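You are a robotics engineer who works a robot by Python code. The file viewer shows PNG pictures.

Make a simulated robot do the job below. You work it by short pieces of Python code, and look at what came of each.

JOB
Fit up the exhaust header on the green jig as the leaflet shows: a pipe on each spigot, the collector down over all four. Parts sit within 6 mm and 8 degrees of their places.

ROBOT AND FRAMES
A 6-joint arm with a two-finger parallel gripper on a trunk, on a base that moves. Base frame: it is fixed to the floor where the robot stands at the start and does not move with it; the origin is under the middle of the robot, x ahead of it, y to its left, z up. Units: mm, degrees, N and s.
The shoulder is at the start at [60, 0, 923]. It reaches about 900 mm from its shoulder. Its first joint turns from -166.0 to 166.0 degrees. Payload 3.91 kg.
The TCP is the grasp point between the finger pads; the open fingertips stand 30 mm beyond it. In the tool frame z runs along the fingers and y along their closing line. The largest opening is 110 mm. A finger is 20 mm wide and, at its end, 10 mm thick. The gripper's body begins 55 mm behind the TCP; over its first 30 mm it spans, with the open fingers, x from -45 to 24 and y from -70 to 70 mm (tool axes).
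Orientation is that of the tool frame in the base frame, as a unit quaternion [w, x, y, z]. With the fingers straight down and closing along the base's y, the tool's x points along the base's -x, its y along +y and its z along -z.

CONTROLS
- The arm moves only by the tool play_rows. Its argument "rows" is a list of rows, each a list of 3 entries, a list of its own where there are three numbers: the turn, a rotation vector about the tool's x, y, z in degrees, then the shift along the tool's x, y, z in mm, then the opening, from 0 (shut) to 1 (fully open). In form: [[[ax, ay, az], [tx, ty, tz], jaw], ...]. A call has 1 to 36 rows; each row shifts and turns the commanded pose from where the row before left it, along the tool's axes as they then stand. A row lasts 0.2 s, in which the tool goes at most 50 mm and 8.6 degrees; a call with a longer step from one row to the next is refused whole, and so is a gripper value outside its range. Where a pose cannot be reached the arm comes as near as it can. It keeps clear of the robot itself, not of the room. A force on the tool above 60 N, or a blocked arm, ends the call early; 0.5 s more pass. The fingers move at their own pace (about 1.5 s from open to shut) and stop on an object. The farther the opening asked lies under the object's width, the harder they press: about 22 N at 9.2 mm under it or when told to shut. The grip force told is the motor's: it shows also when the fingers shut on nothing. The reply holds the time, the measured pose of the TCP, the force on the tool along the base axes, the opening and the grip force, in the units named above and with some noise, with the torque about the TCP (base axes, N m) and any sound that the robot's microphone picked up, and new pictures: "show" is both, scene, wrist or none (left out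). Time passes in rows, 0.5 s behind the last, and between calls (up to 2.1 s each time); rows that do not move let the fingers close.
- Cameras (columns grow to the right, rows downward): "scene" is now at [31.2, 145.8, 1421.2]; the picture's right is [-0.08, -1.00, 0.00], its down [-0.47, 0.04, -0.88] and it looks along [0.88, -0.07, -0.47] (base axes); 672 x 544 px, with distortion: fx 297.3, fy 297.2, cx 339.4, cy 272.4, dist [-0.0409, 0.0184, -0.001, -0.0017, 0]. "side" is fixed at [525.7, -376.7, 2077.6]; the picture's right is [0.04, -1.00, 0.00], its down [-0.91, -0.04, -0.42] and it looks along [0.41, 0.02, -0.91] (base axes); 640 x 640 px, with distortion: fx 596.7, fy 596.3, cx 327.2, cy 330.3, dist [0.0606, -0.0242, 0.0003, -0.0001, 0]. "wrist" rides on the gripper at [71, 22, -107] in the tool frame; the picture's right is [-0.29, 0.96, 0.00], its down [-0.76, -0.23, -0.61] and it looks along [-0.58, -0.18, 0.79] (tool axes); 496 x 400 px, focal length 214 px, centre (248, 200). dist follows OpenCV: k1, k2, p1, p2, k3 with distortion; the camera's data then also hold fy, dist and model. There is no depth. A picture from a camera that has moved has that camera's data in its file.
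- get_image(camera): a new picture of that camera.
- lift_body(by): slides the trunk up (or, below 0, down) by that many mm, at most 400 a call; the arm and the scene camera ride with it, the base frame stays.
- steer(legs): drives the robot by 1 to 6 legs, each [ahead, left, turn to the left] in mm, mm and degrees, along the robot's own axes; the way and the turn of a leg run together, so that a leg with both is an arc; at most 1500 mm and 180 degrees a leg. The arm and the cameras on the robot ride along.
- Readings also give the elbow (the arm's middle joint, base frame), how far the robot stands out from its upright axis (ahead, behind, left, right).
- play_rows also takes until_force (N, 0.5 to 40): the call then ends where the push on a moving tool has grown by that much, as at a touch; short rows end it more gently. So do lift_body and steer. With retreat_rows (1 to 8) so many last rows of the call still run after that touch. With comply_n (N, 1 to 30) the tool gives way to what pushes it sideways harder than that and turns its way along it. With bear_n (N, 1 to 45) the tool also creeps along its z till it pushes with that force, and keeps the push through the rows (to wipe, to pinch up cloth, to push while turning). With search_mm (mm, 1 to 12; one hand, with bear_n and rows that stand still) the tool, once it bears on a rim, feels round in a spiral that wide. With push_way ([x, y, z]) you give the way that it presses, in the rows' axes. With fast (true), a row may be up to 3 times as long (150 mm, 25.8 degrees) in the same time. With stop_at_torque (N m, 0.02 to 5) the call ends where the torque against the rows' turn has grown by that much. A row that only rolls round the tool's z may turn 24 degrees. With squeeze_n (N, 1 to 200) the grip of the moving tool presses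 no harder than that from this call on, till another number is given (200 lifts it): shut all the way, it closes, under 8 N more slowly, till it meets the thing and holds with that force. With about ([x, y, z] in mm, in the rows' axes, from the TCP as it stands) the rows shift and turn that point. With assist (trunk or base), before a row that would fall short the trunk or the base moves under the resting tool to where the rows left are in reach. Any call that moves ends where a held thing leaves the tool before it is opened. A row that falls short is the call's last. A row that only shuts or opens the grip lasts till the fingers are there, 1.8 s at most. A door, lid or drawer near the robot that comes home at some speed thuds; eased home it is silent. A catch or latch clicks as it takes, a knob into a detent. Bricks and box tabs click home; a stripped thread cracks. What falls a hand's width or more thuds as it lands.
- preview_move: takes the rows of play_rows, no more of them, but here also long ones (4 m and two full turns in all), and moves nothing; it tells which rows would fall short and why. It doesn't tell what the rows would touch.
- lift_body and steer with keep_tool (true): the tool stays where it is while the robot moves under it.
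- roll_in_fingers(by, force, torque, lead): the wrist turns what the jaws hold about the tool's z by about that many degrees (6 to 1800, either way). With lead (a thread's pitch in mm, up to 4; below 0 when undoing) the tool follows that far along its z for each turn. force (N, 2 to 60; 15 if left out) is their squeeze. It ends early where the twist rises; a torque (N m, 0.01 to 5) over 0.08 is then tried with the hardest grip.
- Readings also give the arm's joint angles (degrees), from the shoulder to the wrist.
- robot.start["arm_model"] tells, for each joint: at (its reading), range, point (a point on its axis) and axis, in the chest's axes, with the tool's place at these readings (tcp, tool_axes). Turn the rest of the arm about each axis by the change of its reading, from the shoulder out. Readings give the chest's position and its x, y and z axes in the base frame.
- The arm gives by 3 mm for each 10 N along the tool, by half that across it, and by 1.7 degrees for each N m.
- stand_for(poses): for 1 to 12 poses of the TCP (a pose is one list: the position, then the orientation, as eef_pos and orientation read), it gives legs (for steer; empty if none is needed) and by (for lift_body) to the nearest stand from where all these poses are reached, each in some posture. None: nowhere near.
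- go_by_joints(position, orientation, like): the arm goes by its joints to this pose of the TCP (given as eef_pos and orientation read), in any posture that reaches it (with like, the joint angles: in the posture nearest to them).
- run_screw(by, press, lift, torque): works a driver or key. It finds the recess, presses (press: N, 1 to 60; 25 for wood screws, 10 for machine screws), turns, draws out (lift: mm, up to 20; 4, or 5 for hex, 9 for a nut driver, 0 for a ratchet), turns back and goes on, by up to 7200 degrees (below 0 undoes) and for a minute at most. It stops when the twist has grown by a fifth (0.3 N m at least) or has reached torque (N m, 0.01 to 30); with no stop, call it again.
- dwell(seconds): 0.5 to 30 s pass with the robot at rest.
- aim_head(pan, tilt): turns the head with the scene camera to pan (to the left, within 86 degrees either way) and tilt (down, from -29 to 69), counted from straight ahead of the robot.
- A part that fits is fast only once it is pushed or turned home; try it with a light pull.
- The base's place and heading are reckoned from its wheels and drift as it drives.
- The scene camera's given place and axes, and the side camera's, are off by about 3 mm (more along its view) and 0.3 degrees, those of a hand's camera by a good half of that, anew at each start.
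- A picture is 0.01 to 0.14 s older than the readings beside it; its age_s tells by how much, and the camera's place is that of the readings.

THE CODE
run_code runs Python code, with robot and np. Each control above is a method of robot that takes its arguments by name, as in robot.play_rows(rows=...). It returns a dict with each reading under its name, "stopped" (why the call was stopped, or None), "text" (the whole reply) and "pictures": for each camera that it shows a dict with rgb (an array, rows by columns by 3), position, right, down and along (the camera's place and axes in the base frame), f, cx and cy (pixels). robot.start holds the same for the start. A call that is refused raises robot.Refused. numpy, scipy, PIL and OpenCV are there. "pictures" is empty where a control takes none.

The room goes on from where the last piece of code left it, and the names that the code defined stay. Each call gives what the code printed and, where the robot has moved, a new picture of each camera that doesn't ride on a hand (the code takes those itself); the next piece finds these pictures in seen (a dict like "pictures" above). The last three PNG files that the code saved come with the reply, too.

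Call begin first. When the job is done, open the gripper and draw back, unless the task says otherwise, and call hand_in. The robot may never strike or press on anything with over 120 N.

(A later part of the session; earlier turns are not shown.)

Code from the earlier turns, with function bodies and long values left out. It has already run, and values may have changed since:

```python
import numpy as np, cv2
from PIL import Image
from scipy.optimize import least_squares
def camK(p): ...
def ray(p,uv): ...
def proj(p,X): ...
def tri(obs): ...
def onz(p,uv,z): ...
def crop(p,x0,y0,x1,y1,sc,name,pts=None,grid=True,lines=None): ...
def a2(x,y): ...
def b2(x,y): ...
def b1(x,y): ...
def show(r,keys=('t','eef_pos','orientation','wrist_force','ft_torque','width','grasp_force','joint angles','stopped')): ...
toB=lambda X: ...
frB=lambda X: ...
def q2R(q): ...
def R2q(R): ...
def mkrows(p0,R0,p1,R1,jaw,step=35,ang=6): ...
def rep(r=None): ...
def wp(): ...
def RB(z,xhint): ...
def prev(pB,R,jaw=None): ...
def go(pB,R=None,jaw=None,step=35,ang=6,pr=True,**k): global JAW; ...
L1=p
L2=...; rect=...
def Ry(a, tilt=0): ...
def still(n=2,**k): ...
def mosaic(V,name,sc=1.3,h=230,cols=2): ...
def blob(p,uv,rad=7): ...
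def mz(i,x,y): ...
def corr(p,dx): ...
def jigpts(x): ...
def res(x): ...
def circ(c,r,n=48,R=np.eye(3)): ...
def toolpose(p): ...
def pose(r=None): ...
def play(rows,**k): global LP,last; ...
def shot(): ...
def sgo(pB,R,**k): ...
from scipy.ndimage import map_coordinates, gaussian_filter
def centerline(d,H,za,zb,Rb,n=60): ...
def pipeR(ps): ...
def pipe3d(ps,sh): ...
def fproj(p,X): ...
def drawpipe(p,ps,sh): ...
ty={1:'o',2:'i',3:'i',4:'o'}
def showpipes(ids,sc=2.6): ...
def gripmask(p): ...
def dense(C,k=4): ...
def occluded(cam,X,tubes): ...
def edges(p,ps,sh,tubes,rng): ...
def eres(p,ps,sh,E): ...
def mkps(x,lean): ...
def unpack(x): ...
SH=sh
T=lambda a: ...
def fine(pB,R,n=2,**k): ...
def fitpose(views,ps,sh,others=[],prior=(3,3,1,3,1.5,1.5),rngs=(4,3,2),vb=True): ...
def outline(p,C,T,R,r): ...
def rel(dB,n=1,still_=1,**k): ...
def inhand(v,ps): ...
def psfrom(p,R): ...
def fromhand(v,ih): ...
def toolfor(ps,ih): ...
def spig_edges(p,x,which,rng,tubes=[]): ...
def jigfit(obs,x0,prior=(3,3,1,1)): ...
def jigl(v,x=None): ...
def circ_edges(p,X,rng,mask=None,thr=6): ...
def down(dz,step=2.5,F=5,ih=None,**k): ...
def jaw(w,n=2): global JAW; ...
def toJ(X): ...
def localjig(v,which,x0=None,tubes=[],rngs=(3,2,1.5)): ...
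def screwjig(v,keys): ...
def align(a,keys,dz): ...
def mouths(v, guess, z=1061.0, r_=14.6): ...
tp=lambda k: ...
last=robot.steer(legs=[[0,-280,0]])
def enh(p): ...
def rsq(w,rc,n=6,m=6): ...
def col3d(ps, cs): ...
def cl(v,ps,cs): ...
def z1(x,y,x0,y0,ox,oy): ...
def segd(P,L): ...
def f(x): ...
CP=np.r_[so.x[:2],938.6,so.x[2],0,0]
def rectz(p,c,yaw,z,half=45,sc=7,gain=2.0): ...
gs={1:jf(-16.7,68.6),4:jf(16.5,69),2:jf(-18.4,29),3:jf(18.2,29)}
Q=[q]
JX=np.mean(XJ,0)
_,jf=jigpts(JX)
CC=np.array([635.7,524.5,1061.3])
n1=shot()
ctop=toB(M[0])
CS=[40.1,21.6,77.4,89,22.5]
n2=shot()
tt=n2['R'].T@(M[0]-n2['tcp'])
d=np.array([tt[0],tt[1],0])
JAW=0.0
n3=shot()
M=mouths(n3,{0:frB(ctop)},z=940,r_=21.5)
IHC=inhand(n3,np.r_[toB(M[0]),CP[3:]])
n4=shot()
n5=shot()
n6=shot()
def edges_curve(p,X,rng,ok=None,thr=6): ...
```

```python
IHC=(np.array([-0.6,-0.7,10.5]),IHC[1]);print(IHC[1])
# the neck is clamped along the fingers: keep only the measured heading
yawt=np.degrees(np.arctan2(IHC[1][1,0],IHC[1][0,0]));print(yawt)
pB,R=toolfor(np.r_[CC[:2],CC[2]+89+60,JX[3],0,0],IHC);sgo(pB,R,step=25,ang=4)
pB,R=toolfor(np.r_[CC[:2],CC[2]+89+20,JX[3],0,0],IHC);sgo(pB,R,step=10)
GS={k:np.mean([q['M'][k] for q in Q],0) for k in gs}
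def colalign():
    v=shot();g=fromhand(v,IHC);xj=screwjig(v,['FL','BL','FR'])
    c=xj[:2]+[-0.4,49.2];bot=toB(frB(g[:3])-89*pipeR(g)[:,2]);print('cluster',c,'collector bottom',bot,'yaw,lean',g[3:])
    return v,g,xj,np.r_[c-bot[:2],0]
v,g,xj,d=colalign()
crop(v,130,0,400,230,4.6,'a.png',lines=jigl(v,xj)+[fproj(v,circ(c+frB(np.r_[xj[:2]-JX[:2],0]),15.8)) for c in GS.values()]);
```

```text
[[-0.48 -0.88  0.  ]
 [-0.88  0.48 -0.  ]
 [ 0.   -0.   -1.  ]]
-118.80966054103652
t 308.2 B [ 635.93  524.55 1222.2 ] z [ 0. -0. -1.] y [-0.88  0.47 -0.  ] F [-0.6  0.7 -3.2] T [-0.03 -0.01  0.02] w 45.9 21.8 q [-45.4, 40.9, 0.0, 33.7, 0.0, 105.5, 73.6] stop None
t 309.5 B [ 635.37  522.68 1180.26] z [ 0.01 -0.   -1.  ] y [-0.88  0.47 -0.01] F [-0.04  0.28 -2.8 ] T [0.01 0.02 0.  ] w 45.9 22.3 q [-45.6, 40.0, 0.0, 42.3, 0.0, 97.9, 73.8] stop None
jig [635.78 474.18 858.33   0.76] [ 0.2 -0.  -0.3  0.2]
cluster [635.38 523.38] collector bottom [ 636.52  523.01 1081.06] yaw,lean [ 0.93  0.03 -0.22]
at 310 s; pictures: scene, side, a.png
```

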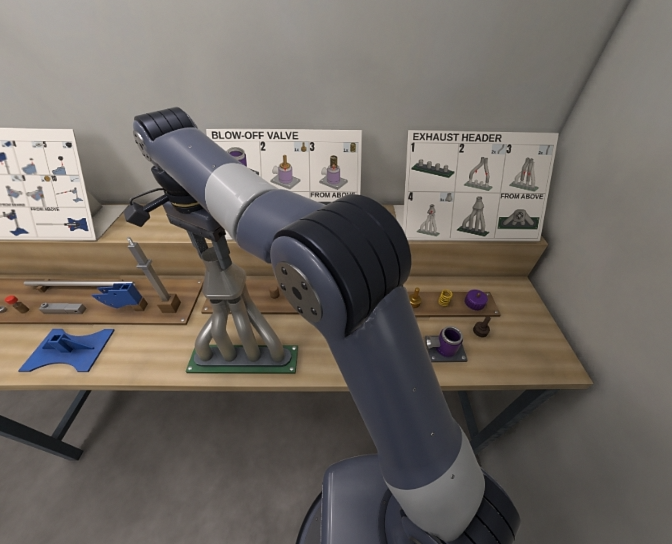

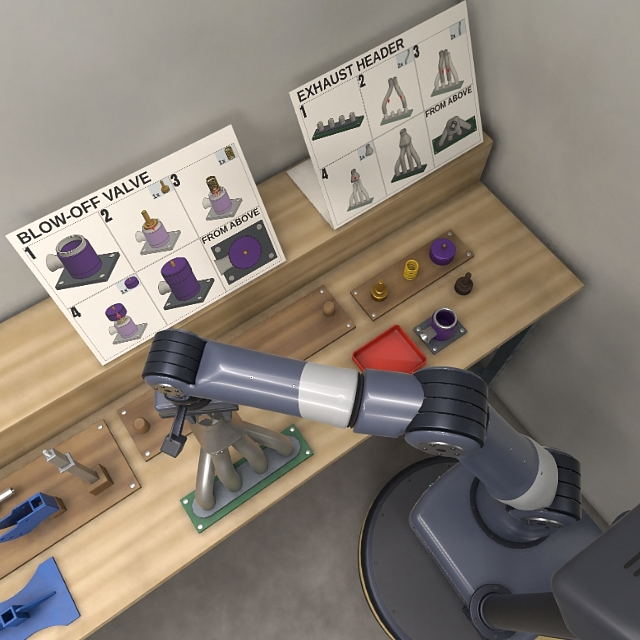

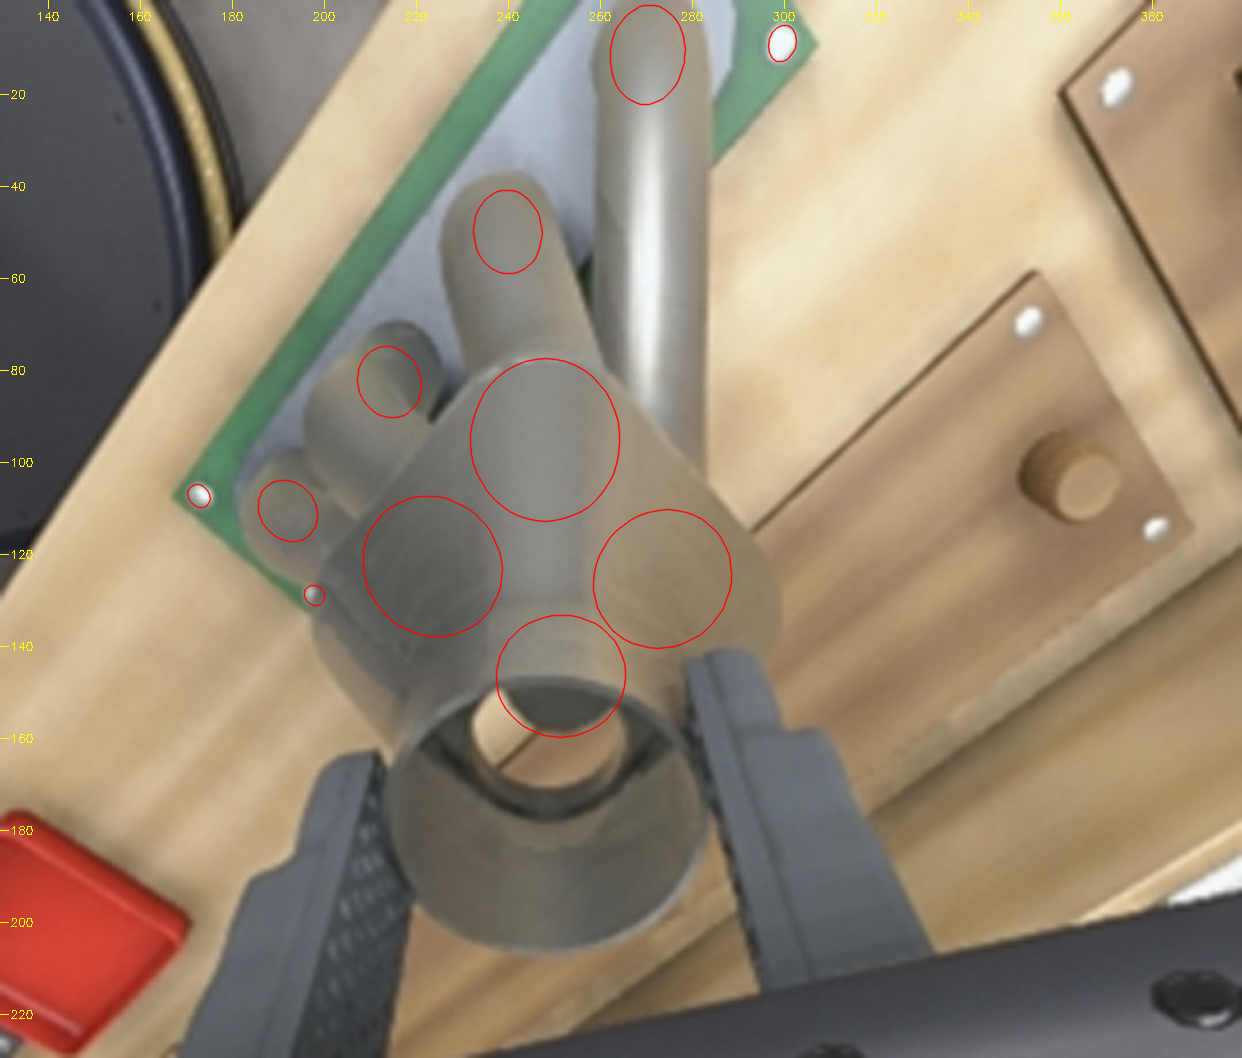

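```python
rel(d*0.8+[0,0,-12],n=3)
v,g,xj,d=colalign();v1=v
rel(d*0.6+[0,0,-3],n=2)
def cdown(dz,step=1.5,F=6):
    rel([0,0,-dz],n=int(np.ceil(abs(dz)/step)),still_=2,until_force=F);rep()
    g=fromhand(dict(zip(('tcp','R'),pose())),IHC);print('   bottom z',g[2]-89,'depth',CC[2]-(g[2]-89))
cdown(14)
v2=shot();rep()
Image.fromarray(np.hstack([crop(v,185,50,315,230,5,None) for v in (v1,v2)])).save('a.png')
```

```text
jig [636.14 475.45 858.33   0.76] [ 0.2 -0.  -0.3  0.1]
cluster [635.74 524.65] collector bottom [ 635.35  524.14 1067.75] yaw,lean [ 0.85 -0.06 -0.29]
t 315.0 B [ 634.62  524.07 1151.11] z [ 0.   -0.01 -1.  ] y [-0.88  0.47 -0.01] F [-0.51  1.14 -2.7 ] T [0.11 0.03 0.03] w 45.9 21.5 q [-45.5, 40.5, 0.0, 46.6, 0.1, 93.2, 73.7] stop None
   bottom z 1051.6166643561428 depth 9.683335643857163
t 315.4 B [ 634.64  524.05 1151.22] z [ 0.   -0.01 -1.  ] y [-0.88  0.47 -0.01] F [ 0.34  0.62 -2.6 ] T [ 0.09 -0.05 -0.02] w 45.9 22.5 q [-45.5, 40.5, 0.0, 46.6, 0.1, 93.3, 73.7] stop None
at 315 s; pictures: scene, side, a.png
```

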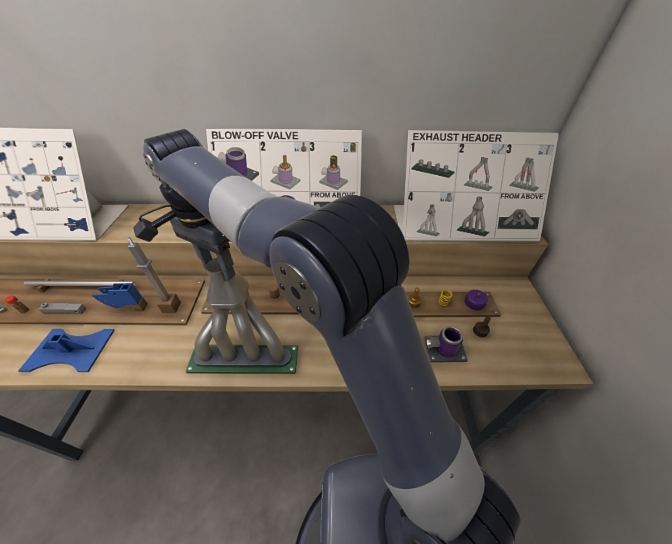

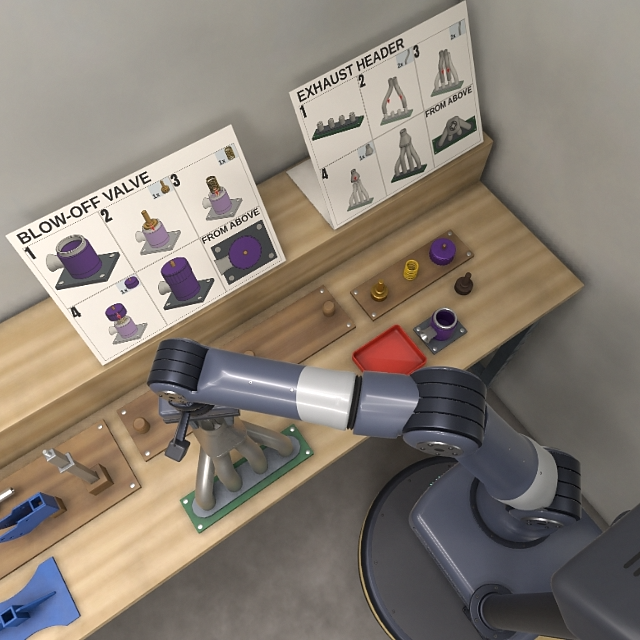

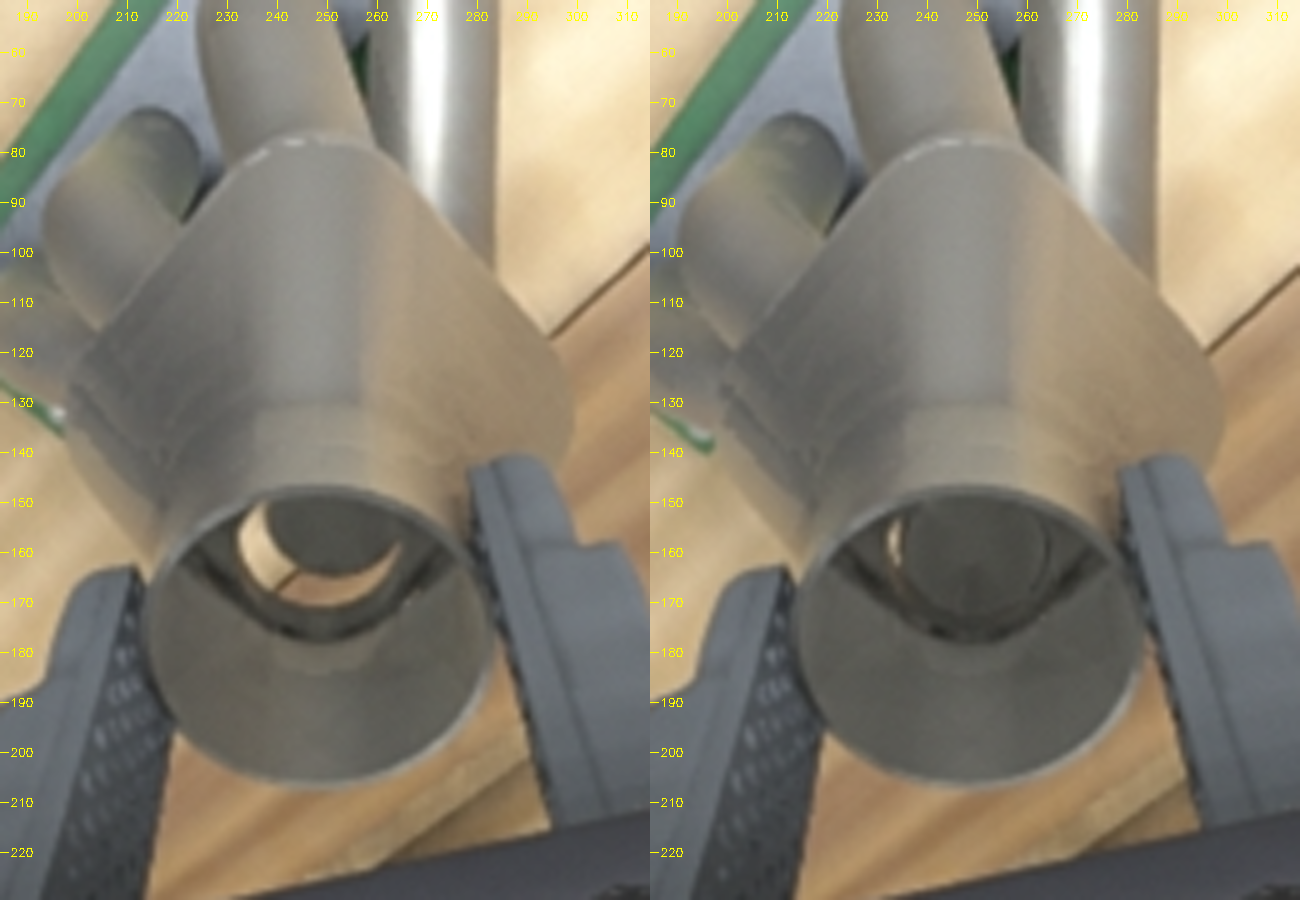

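```python
cdown(24,F=8)
v3=shot();rep()
crop(v3,150,20,350,230,5,'a.png');
```

```text
t 317.2 B [ 633.72  523.87 1147.73] z [ 0. -0. -1.] y [-0.88  0.47 -0.  ] F [-0.62  0.84 -2.9 ] T [0.07 0.02 0.02] w 45.9 21.6 q [-45.6, 40.2, 0.0, 47.6, 0.2, 92.3, 73.8] stop stopped in row 7: the force on the tool changed by as much as was asked; the commanded pose now lies on the row's line, as far along as the tool got
   bottom z 1048.230424449413 depth 13.069575550586933
t 317.7 B [ 633.72  523.86 1147.72] z [ 0. -0. -1.] y [-0.88  0.47 -0.  ] F [-0.54  0.28 -3.4 ] T [ 0.06 -0.02  0.  ] w 45.9 21.7 q [-45.6, 40.2, 0.0, 47.6, 0.2, 92.3, 73.8] stop None
at 318 s; pictures: scene, side, a.png
```

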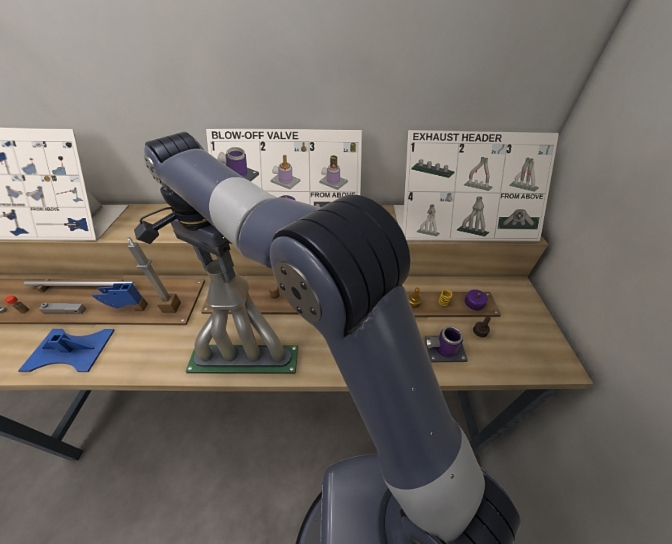

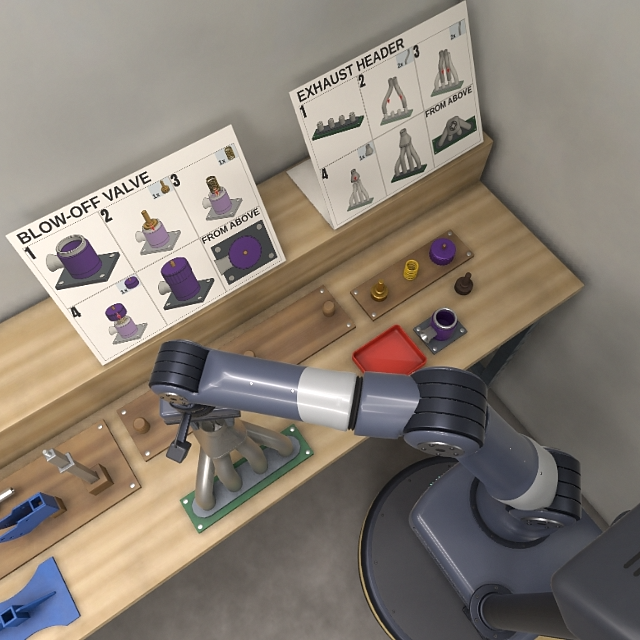

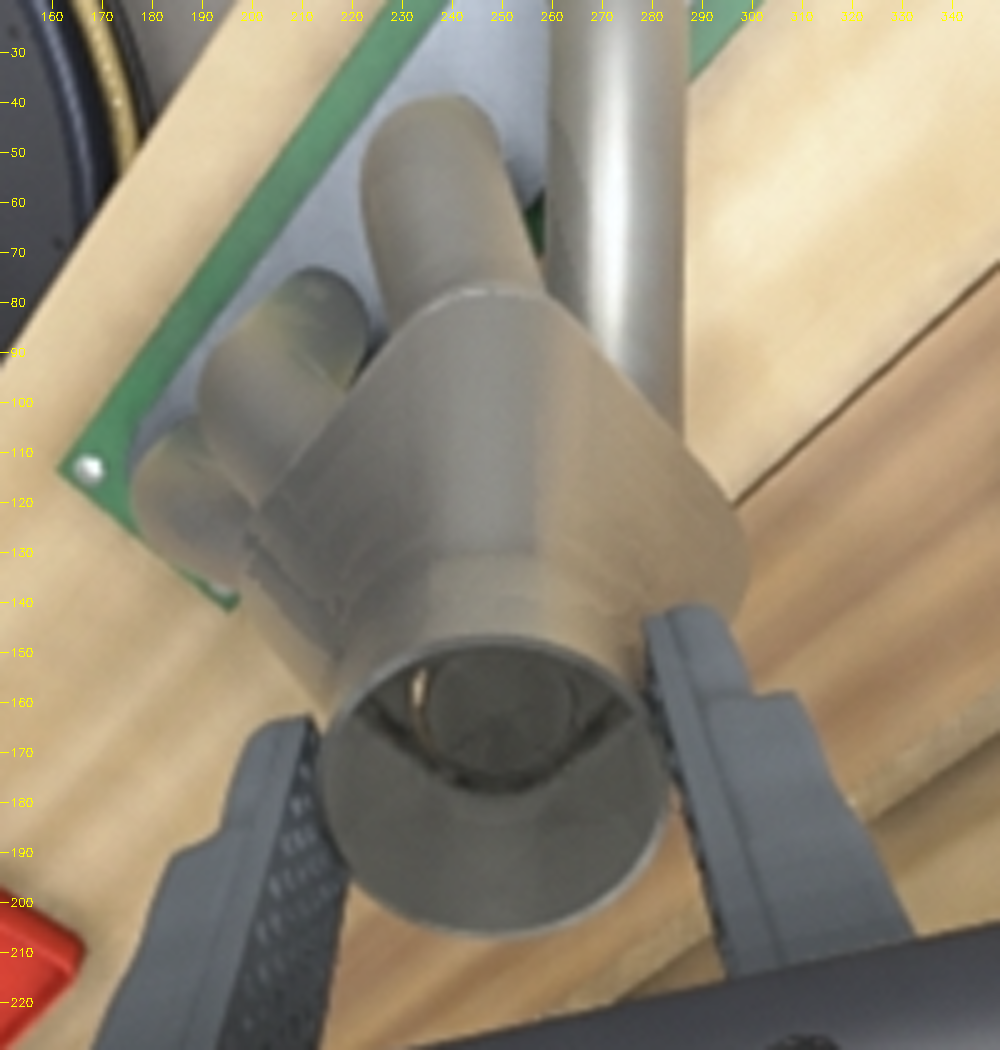

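```python
LI=rect(L2,150,290,-5,150,7)
LI1=rect(L1,150,290,-5,150,7)
Image.fromarray(LI).save('a.png');Image.fromarray(LI1).save('b.png')
```

```text
at 318 s; pictures: a.png, b.png
```

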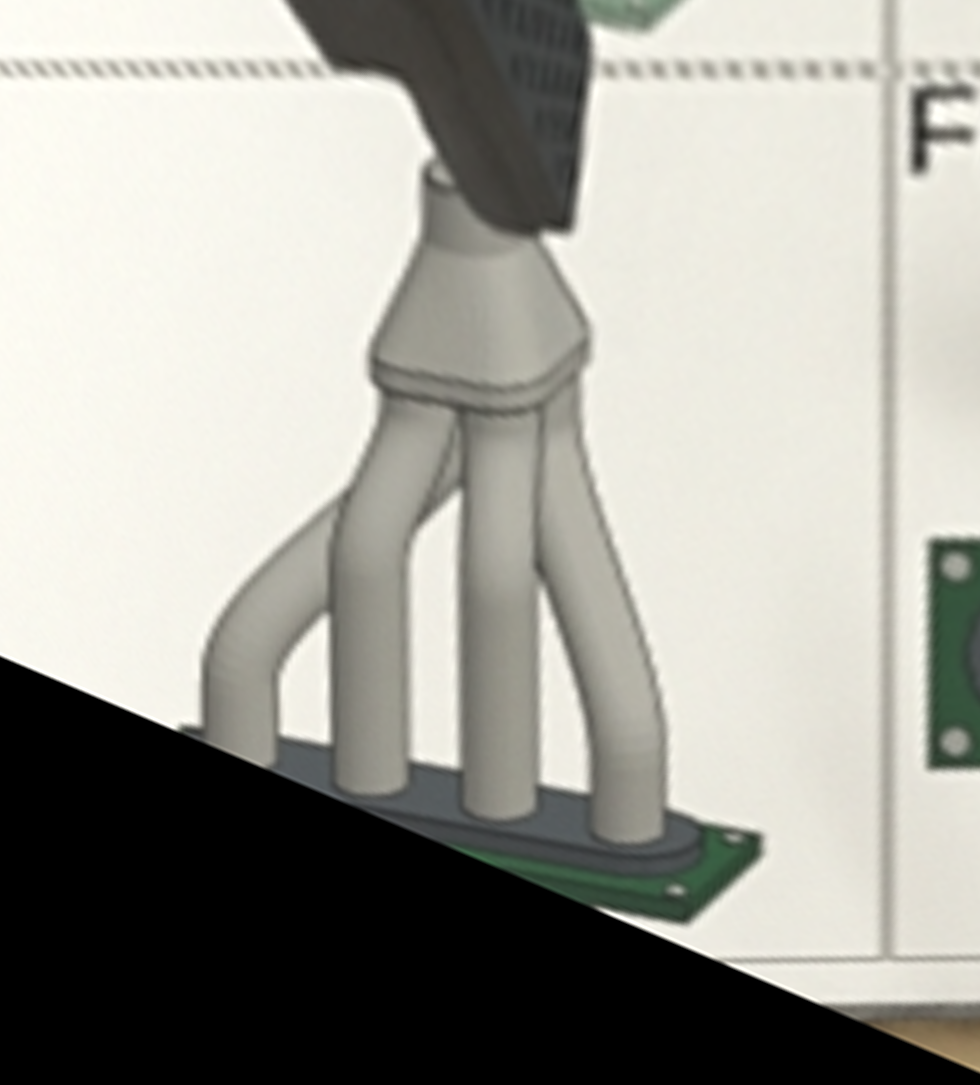

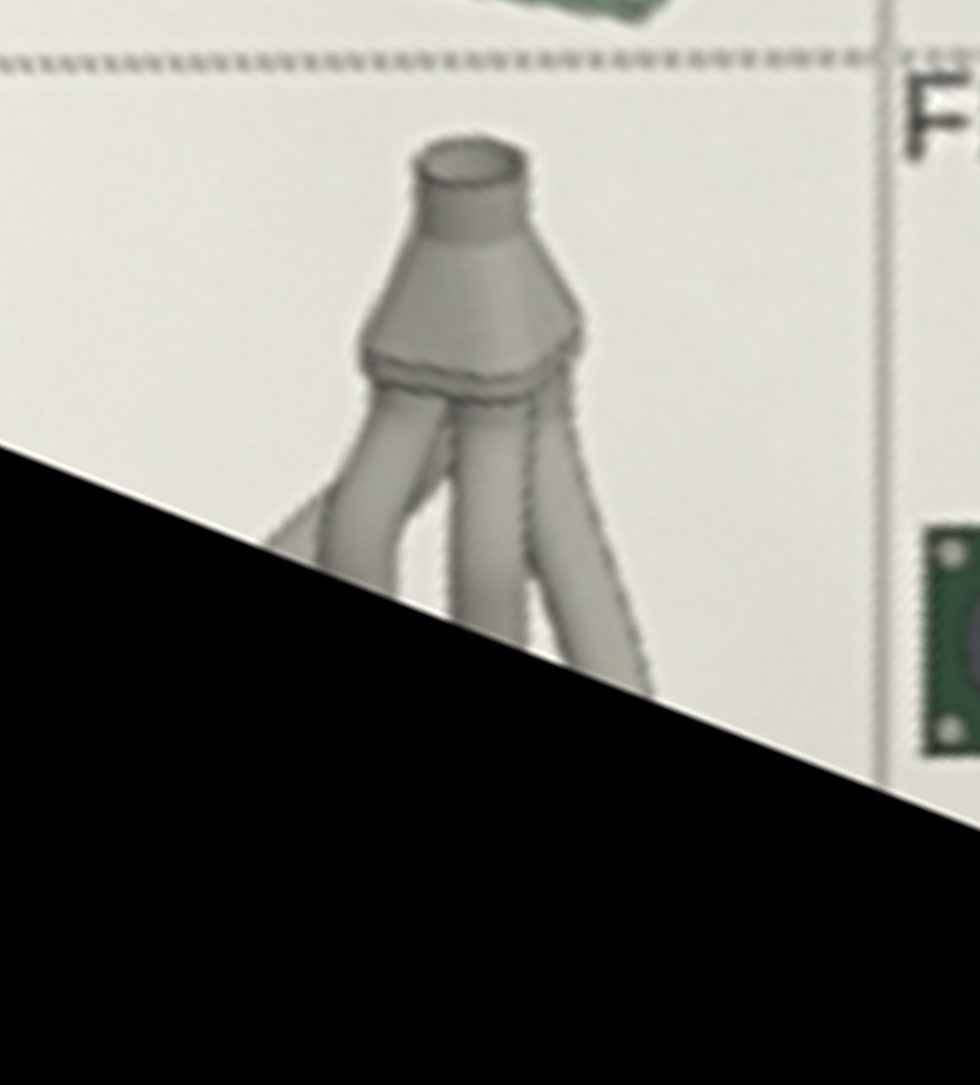

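```python
for F in (6,12):
    r=still(8,bear_n=F);rep();print(r['text'][:0],[l for l in r['text'].split('\n') if 'sound' in l or 'bear' in l or 'crep' in l])
    g=fromhand(dict(zip(('tcp','R'),pose())),IHC);print('   top z',g[2],'depth',CC[2]-(g[2]-89),last['eef_pos'])
print(r['text'])
v4=shot();rep()
Image.fromarray(np.hstack([crop(v,185,50,315,230,5,None) for v in (v3,v4)])).save('a.png')
```

```text
t 319.5 B [ 634.02  523.74 1147.74] z [ 0. -0. -1.] y [-0.88  0.47 -0.  ] F [-0.31  1.74  3.1 ] T [-0.02 -0.02 -0.03] w 45.9 21.6 q [-45.5, 40.2, 0.0, 47.6, 0.2, 92.2, 73.8] stop None
 []
   top z 1137.2437286439051 depth 13.05627135609484 [799.8, -188.6, 1146.4]
t 321.3 B [ 634.02  523.65 1147.65] z [ 0. -0. -1.] y [-0.88  0.47 -0.  ] F [-0.4   2.94  8.6 ] T [-0.08 -0.03  0.01] w 45.9 22.3 q [-45.6, 40.3, 0.0, 47.6, 0.2, 92.2, 73.8] stop None
 []
   top z 1137.1553250641416 depth 13.144674935858347 [799.8, -188.6, 1146.4]
t: 321.3
eef_pos: [799.8, -188.6, 1146.4]
orientation: [-0.001, -0.081, 0.997, -0.001]
wrist_force: [2.1, 2.1, 8.6]
mean force: [2.17, 1.28, 8.24]
ft_torque: [-0.07, 0.05, 0.01]
width: 45.9
grasp_force: 22.3
joint angles: [-45.6, 40.3, 0.0, 47.6, 0.2, 92.2, 73.8]
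elbow: [761.9, -524.5, 1370.3]
joints allow a turn about the tool's z of: [90.0, -240.0]
trunk travel left (down, up): [-513.0, 77.0]
robot x, y, heading: [685.2, -773.4, 37.5]
stands out: [500.0, 296.0, 472.0, 296.0]
chest position: [686.6, -768.7, 1073.0]
chest axes: [[0.7931, 0.6091, -0.0005], [-0.6091, 0.7931, -0.001], [-0.0002, 0.0011, 1.0]]
head pan, tilt: [0.0, 45.1]
t 321.8 B [ 634.02  523.65 1147.65] z [ 0. -0. -1.] y [-0.88  0.47 -0.  ] F [-0.61  2.34  9.6 ] T [-0.06 -0.05 -0.01] w 45.9 22.2 q [-45.6, 40.3, 0.0, 47.6, 0.2, 92.2, 73.8] stop None
at 322 s; pictures: scene, side, a.png
```

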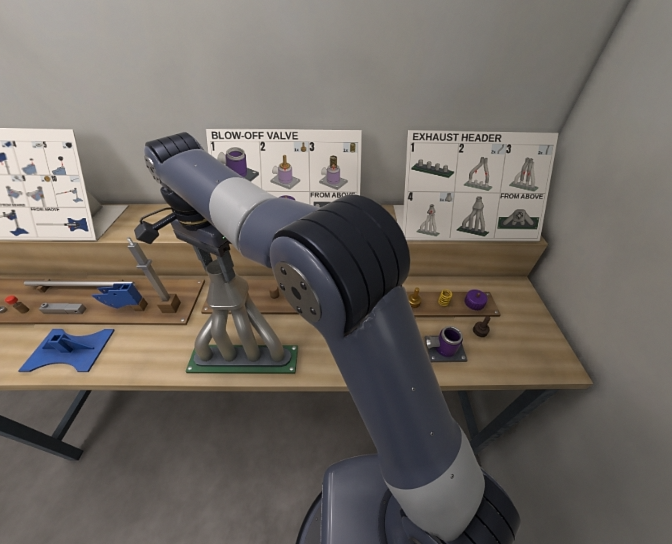

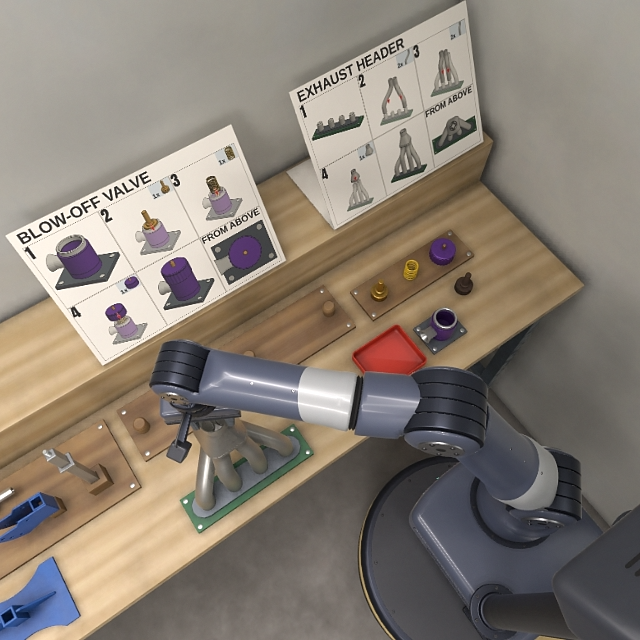

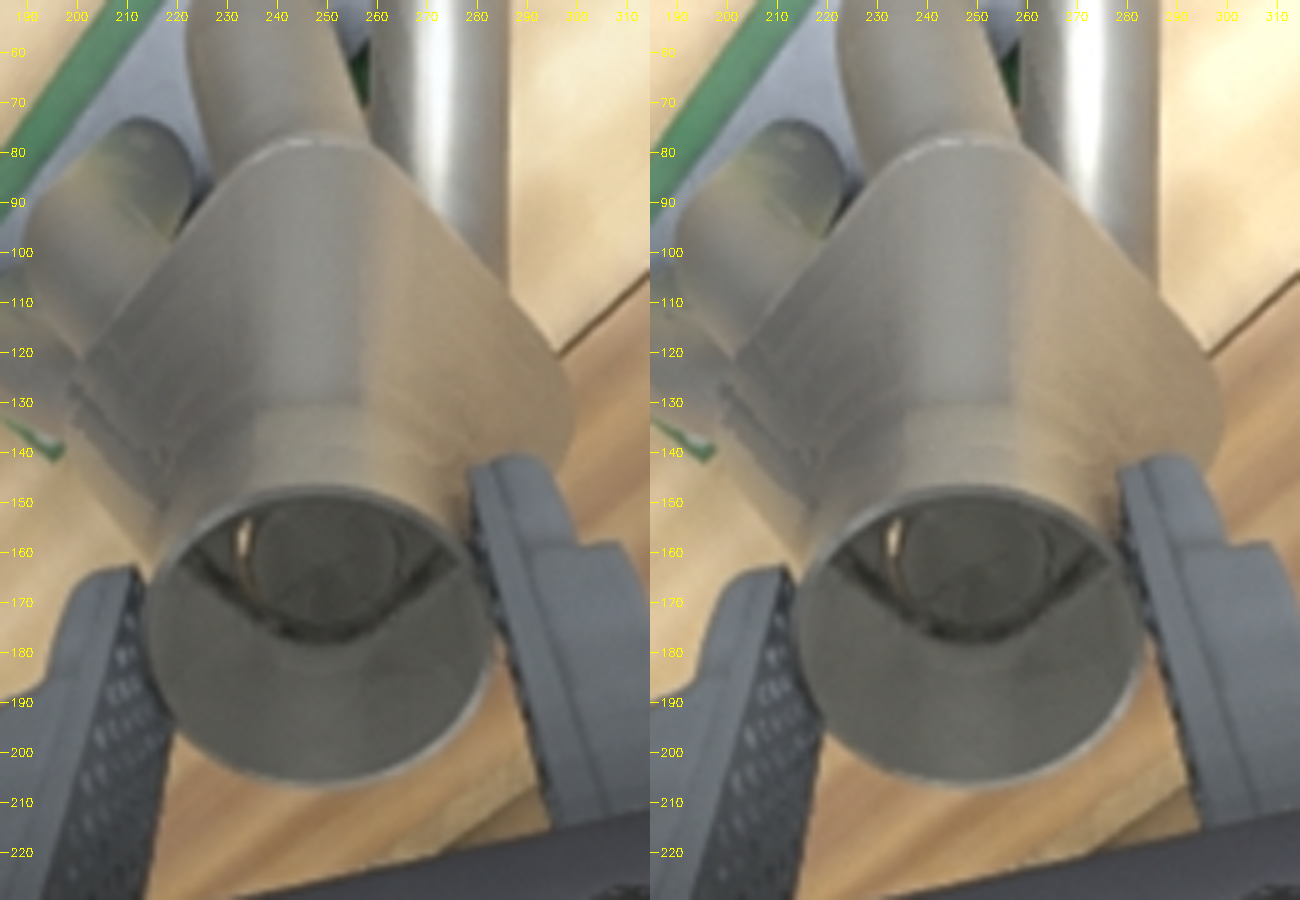

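```python
rel([0,0,2.5],n=2,still_=3);rep()
jaw(54);jaw(80)
f0=shot()
rel([0,0,50],n=5);jaw(110)
f1=shot()
gF=fromhand(v4,IHC)
Image.fromarray(np.hstack([crop(v,185,40,315,230,5,None,lines=cl(v,gF,CS)) for v in (f0,f1)])).save('a.png')
```

```text
t 322.9 B [ 633.79  523.81 1147.75] z [ 0. -0. -1.] y [-0.88  0.47 -0.  ] F [0.66 3.02 5.9 ] T [-0.03 -0.    0.03] w 45.9 22.2 q [-45.6, 40.3, 0.0, 47.6, 0.2, 92.3, 73.8] stop None
t 324.4 B [ 634.43  523.24 1146.81] z [ 0.   -0.01 -1.  ] y [-0.88  0.47 -0.  ] F [-0.2 -0.1 -0.1] T [-0.05  0.01 -0.01] w 53.7 0.0 q [-45.6, 40.3, 0.0, 47.4, 0.1, 92.5, 73.8] stop None
t 325.7 B [ 634.15  523.15 1145.75] z [ 0.   -0.01 -1.  ] y [-0.88  0.47 -0.01] F [0.06 0.58 0.9 ] T [-0.    0.01 -0.03] w 79.9 0.0 q [-45.6, 40.3, 0.0, 47.5, 0.1, 92.5, 73.8] stop None
t 329.1 B [ 633.76  523.44 1194.8 ] z [ 0.01 -0.01 -1.  ] y [-0.88  0.47 -0.01] F [ 0.9  -0.81 -0.2 ] T [ 0.   -0.03 -0.01] w 109.7 0.0 q [-45.6, 40.3, 0.0, 39.4, 0.1, 100.6, 73.8] stop None
at 330 s; pictures: scene, side, a.png
```

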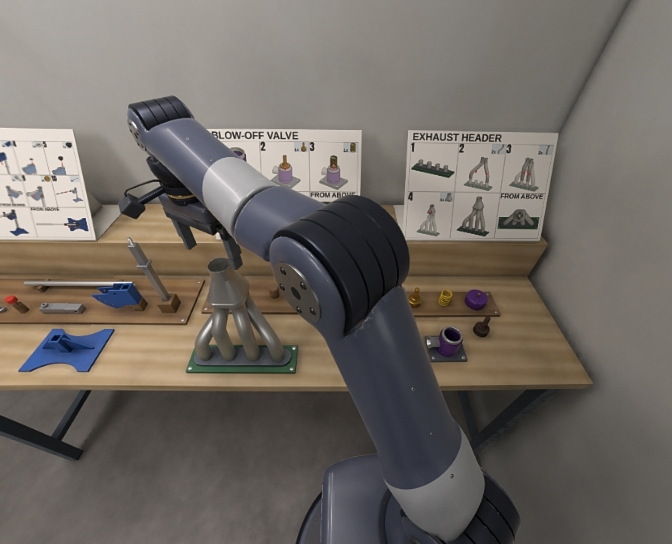

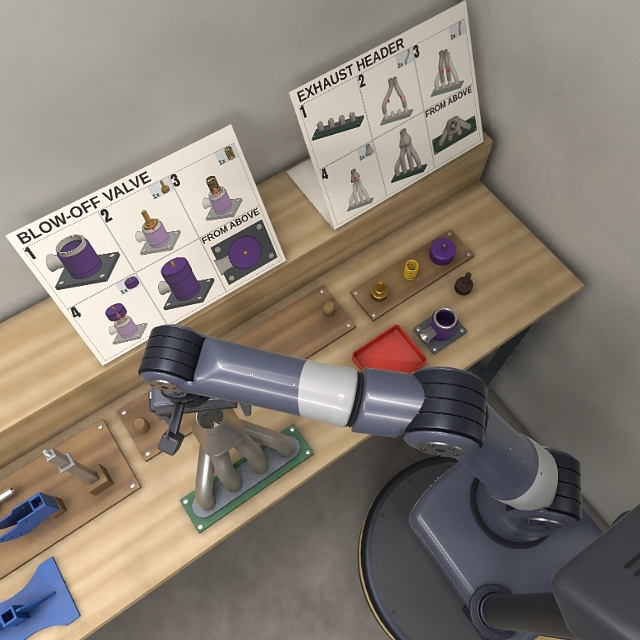

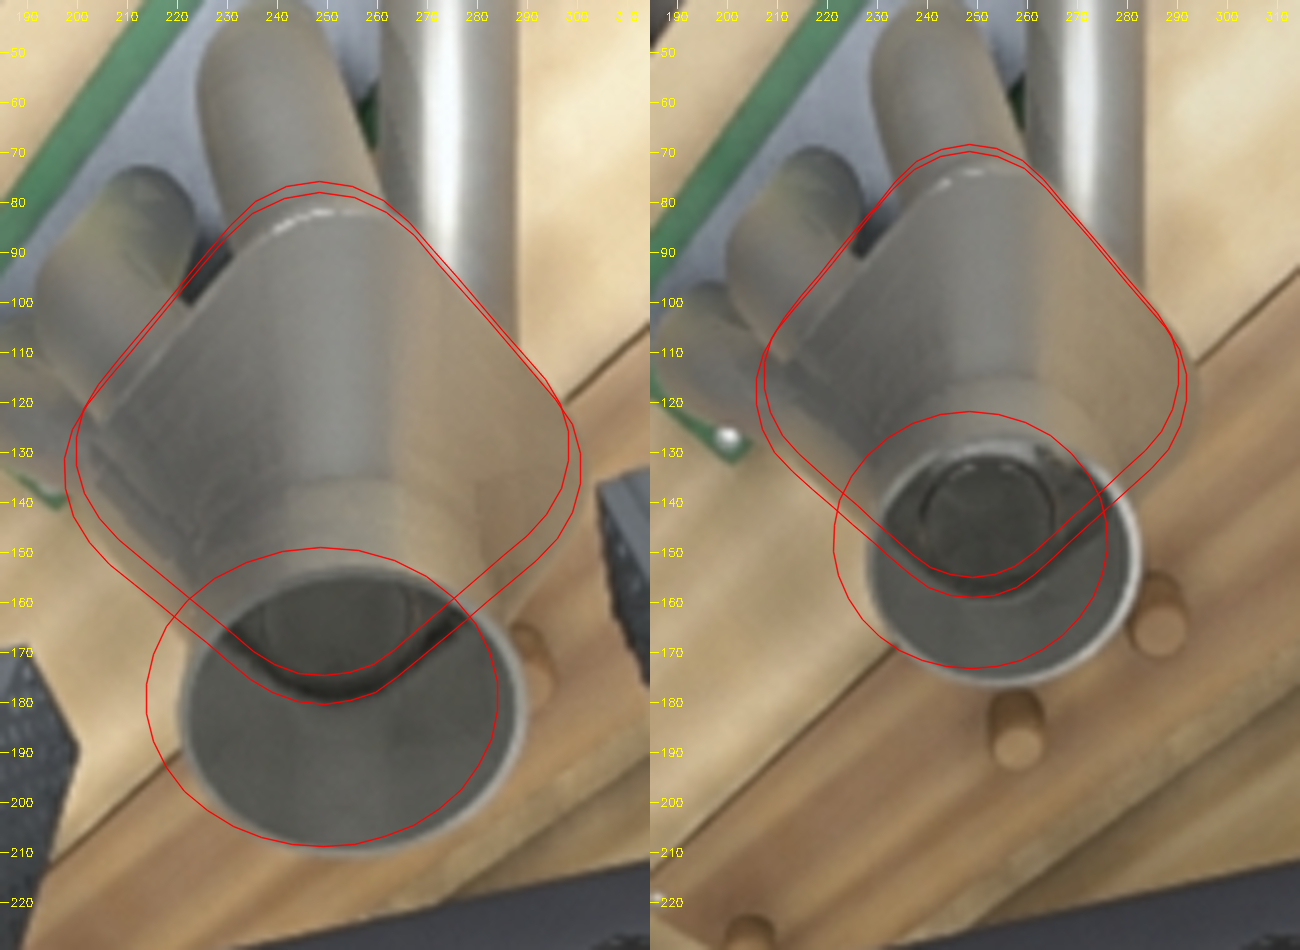

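```python
def survey():
    out=[]
    for pB,a,t in [([636,505,1200],-30,0),([636,495,1200],15,0),([650,500,1200],70,0),([620,510,1200],-85,0)]:
        sgo(pB,Ry(a,t),step=20);out.append(shot())
    return out
Fv=survey()
mosaic(Fv,'a.png')
```

```text
t 330.2 B [ 636.89  503.3  1199.19] z [-0.01 -0.   -1.  ] y [-0.87  0.5   0.  ] F [-0.23 -0.96  0.2 ] T [ 0.04 -0.02  0.01] w 109.7 0.1 q [-46.8, 37.5, 0.0, 43.2, 0.4, 99.3, 77.1] stop None
t 332.6 B [ 638.84  494.38 1199.12] z [ 0.    0.01 -1.  ] y [-0.97 -0.25 -0.  ] F [-0.36  0.52 -0.3 ] T [0.01 0.02 0.01] w 109.7 0.0 q [-47.6, 35.8, 0.0, 45.8, -0.3, 98.2, 33.2] stop None
t 335.5 B [ 650.56  500.37 1201.54] z [-0.  0. -1.] y [-0.34 -0.94 -0.  ] F [-0.38 -0.34  0.3 ] T [ 0.01 -0.02  0.02] w 109.7 0.1 q [-46.2, 35.1, 0.0, 46.6, 0.0, 98.2, -23.9] stop None
t 341.5 B [ 619.19  510.32 1199.71] z [ 0. -0. -1.] y [-0.09  1.   -0.  ] F [-0.02  0.14 -0.5 ] T [ 0.01 -0.02  0.02] w 109.7 0.1 q [-47.6, 40.9, 0.0, 37.4, 0.2, 101.8, 132.6] stop None
at 342 s; pictures: scene, side, a.png
```

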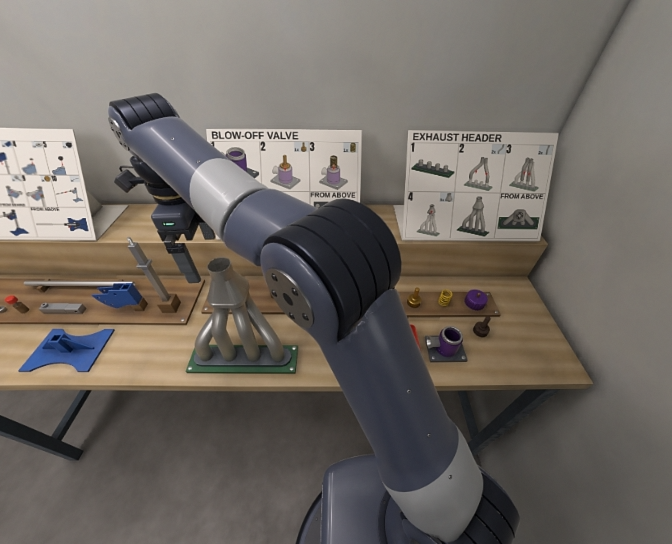

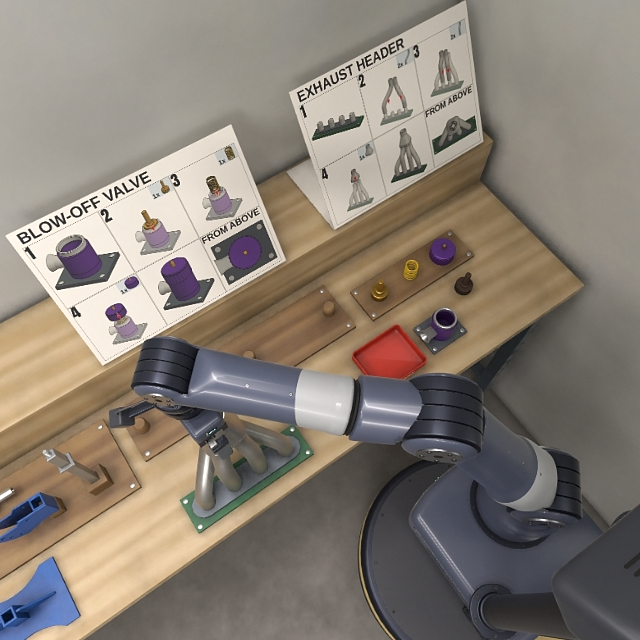

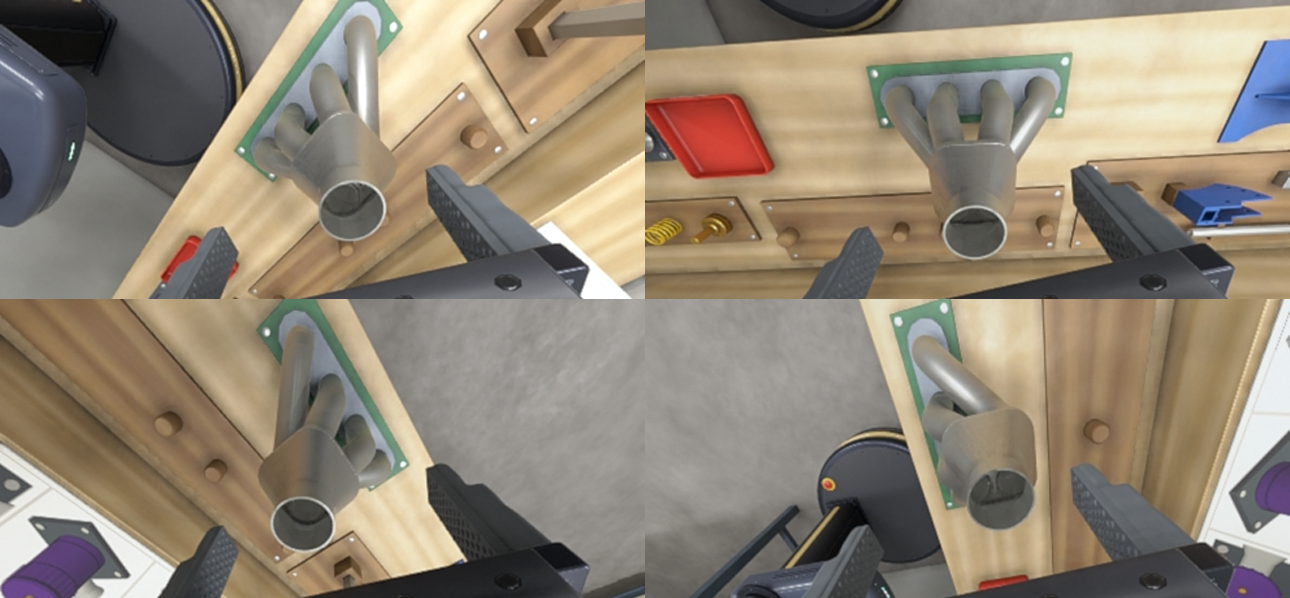

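```python
def anchored(v):
    # shift the view so that the jig's screws fall on the jig model
    xj=screwjig(v,['FL','BL','FR','BR']);q=dict(v);d=frB(np.r_[JX[:2]-xj[:2],0]);q['position']=v['position']+d;q['tcp']=v['tcp']+d;return q
def colfit(views,ps):
    ps=np.array(ps,float);cs=[40.3,21.6,77.4,89,21.7]
    for rng in (4,2.5,1.5):
        E=[]
        for v in views:
            X=col3d(ps,cs);e0=edges_curve(v,X[0],rng)
            uv=fproj(v,X[1]);c=fproj(v,X[0]).mean(0);cb=uv.mean(0)
            ax=(c-cb)/np.linalg.norm(c-cb);dd=(uv-cb);cosv=(dd@ax)/np.linalg.norm(dd,axis=1)
            e1=edges_curve(v,X[1],rng,ok=(cosv<0.25),thr=5);E.append((e0,e1))
        def f(x):
            X=col3d(x,cs);o=[]
            for v,es in zip(views,E):
                for j,e in enumerate(es):
                    uv=fproj(v,X[j]);o+=[(uv[i]-q)@n for i,q,n in e]
            return np.array(o)
        so=least_squares(f,ps,loss='soft_l1',f_scale=0.5);ps=so.x
    R=pipeR(ps);top=frB(ps[:3])
    print('collector top',toJ(top),'mid',toJ(top-55*R[:,2]),'bottom',toJ(top-89*R[:,2]),'yaw',ps[3]-JX[3],'lean',ps[4:],len(so.fun),np.median(abs(so.fun)))
    return ps
def assess(Fv,g0):
    A=[anchored(v) for v in Fv]
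    g=colfit(A,g0)
    ims=[]
    for v in A:
        c=fproj(v,frB(g[:3]-[0,0,50])[None])[0].astype(int);ims.append(crop(v,c[0]-60,c[1]-60,c[0]+60,c[1]+60,5.3,None,lines=cl(v,g,[40.3,21.6,77.4,89,21.7])[:2]))
    Image.fromarray(np.vstack([np.hstack(ims[:2]),np.hstack(ims[2:])])).save('a.png')
    return A,g
A,gF=assess(Fv,np.r_[634.5,531,1136,0.7,-2,0])
NOM={1:(-90,43.0),2:(-30,69),3:(30,111),4:(90,137)}
def pipes(A,gF):
    cur={k:np.r_[toB(jf(a,0,14)),y+JX[3],-0.8,0] for k,(a,y) in NOM.items()}
    Rc=pipeR(gF);blob_=np.array([frB(gF[:3])-Rc[:,2]*z for z in np.linspace(0,80,10)])
    for k in cur:
        ps=cur[k].copy();sh=SH[ty[k]];ps0=ps.copy()
        for rng in (3,2):
            tubes=[(pipe3d(cur[j],SH[ty[j]])[0],16) for j in cur]+[(blob_[-3:],50),(blob_,30)]
            E=[[e for e in edges(v,ps,sh,tubes,rng) if e[0]!=2 and (e[0]==3 or e[1]<26)] for v in A]
            so=least_squares(lambda x:np.r_[np.concatenate([eres(v,x,sh,e) for v,e in zip(A,E)]),0.7*(x-ps0)/np.array([0.5,0.5,1,5,1.5,1.5])],ps,loss='soft_l1',f_scale=0.5);ps=so.x
        cur[k]=ps;print(k,'foot',toJ(frB(ps[:3])),'yaw',round(ps[3]-JX[3],1),'lean',ps[4:],'top',toJ(pipe3d(ps,sh)[0][-1]),len(so.fun))
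    return cur
cur=pipes(A,gF)
```

```text
jig [633.91 473.92 858.33   0.68] [ 0.1 -0.1 -0.2  0.2  0.   0.1]
jig [635.81 474.9  858.26   0.7 ] [ 0.6 -0.1  0.2  0.1 -0.4 -0.  -0.3  0.3]
jig [634.58 475.36 858.36   0.78] [ 0.2  0.4 -0.2 -0.2 -0.  -0. ]
jig [634.02 474.71 858.32   0.7 ] [-0.3 -0.1  0.2 -0.   0.1  0.8]
collector top [   0.55   55.2  1134.53] mid [   0.6    53.49 1079.55] bottom [   0.63   52.43 1045.57] yaw 0.8058685697806867 lean [-1.78 -0.07] 231 0.4645380025256675
1 foot [-90.14   0.32 869.29] yaw 44.0 lean [-0.66  0.12] top [ -18.94   70.72 1057.42] 153
2 foot [-29.7    0.11 869.08] yaw 69.8 lean [-1.19 -0.04] top [ -18.83   33.88 1057.53] 180
3 foot [ 31.21  -0.05 869.87] yaw 111.1 lean [-1.68 -0.03] top [  19.75   35.15 1058.02] 139
4 foot [ 90.79  -0.27 869.3 ] yaw 137.1 lean [-1.    0.76] top [  21.29   69.88 1058.16] 119
at 342 s; pictures: a.png
```

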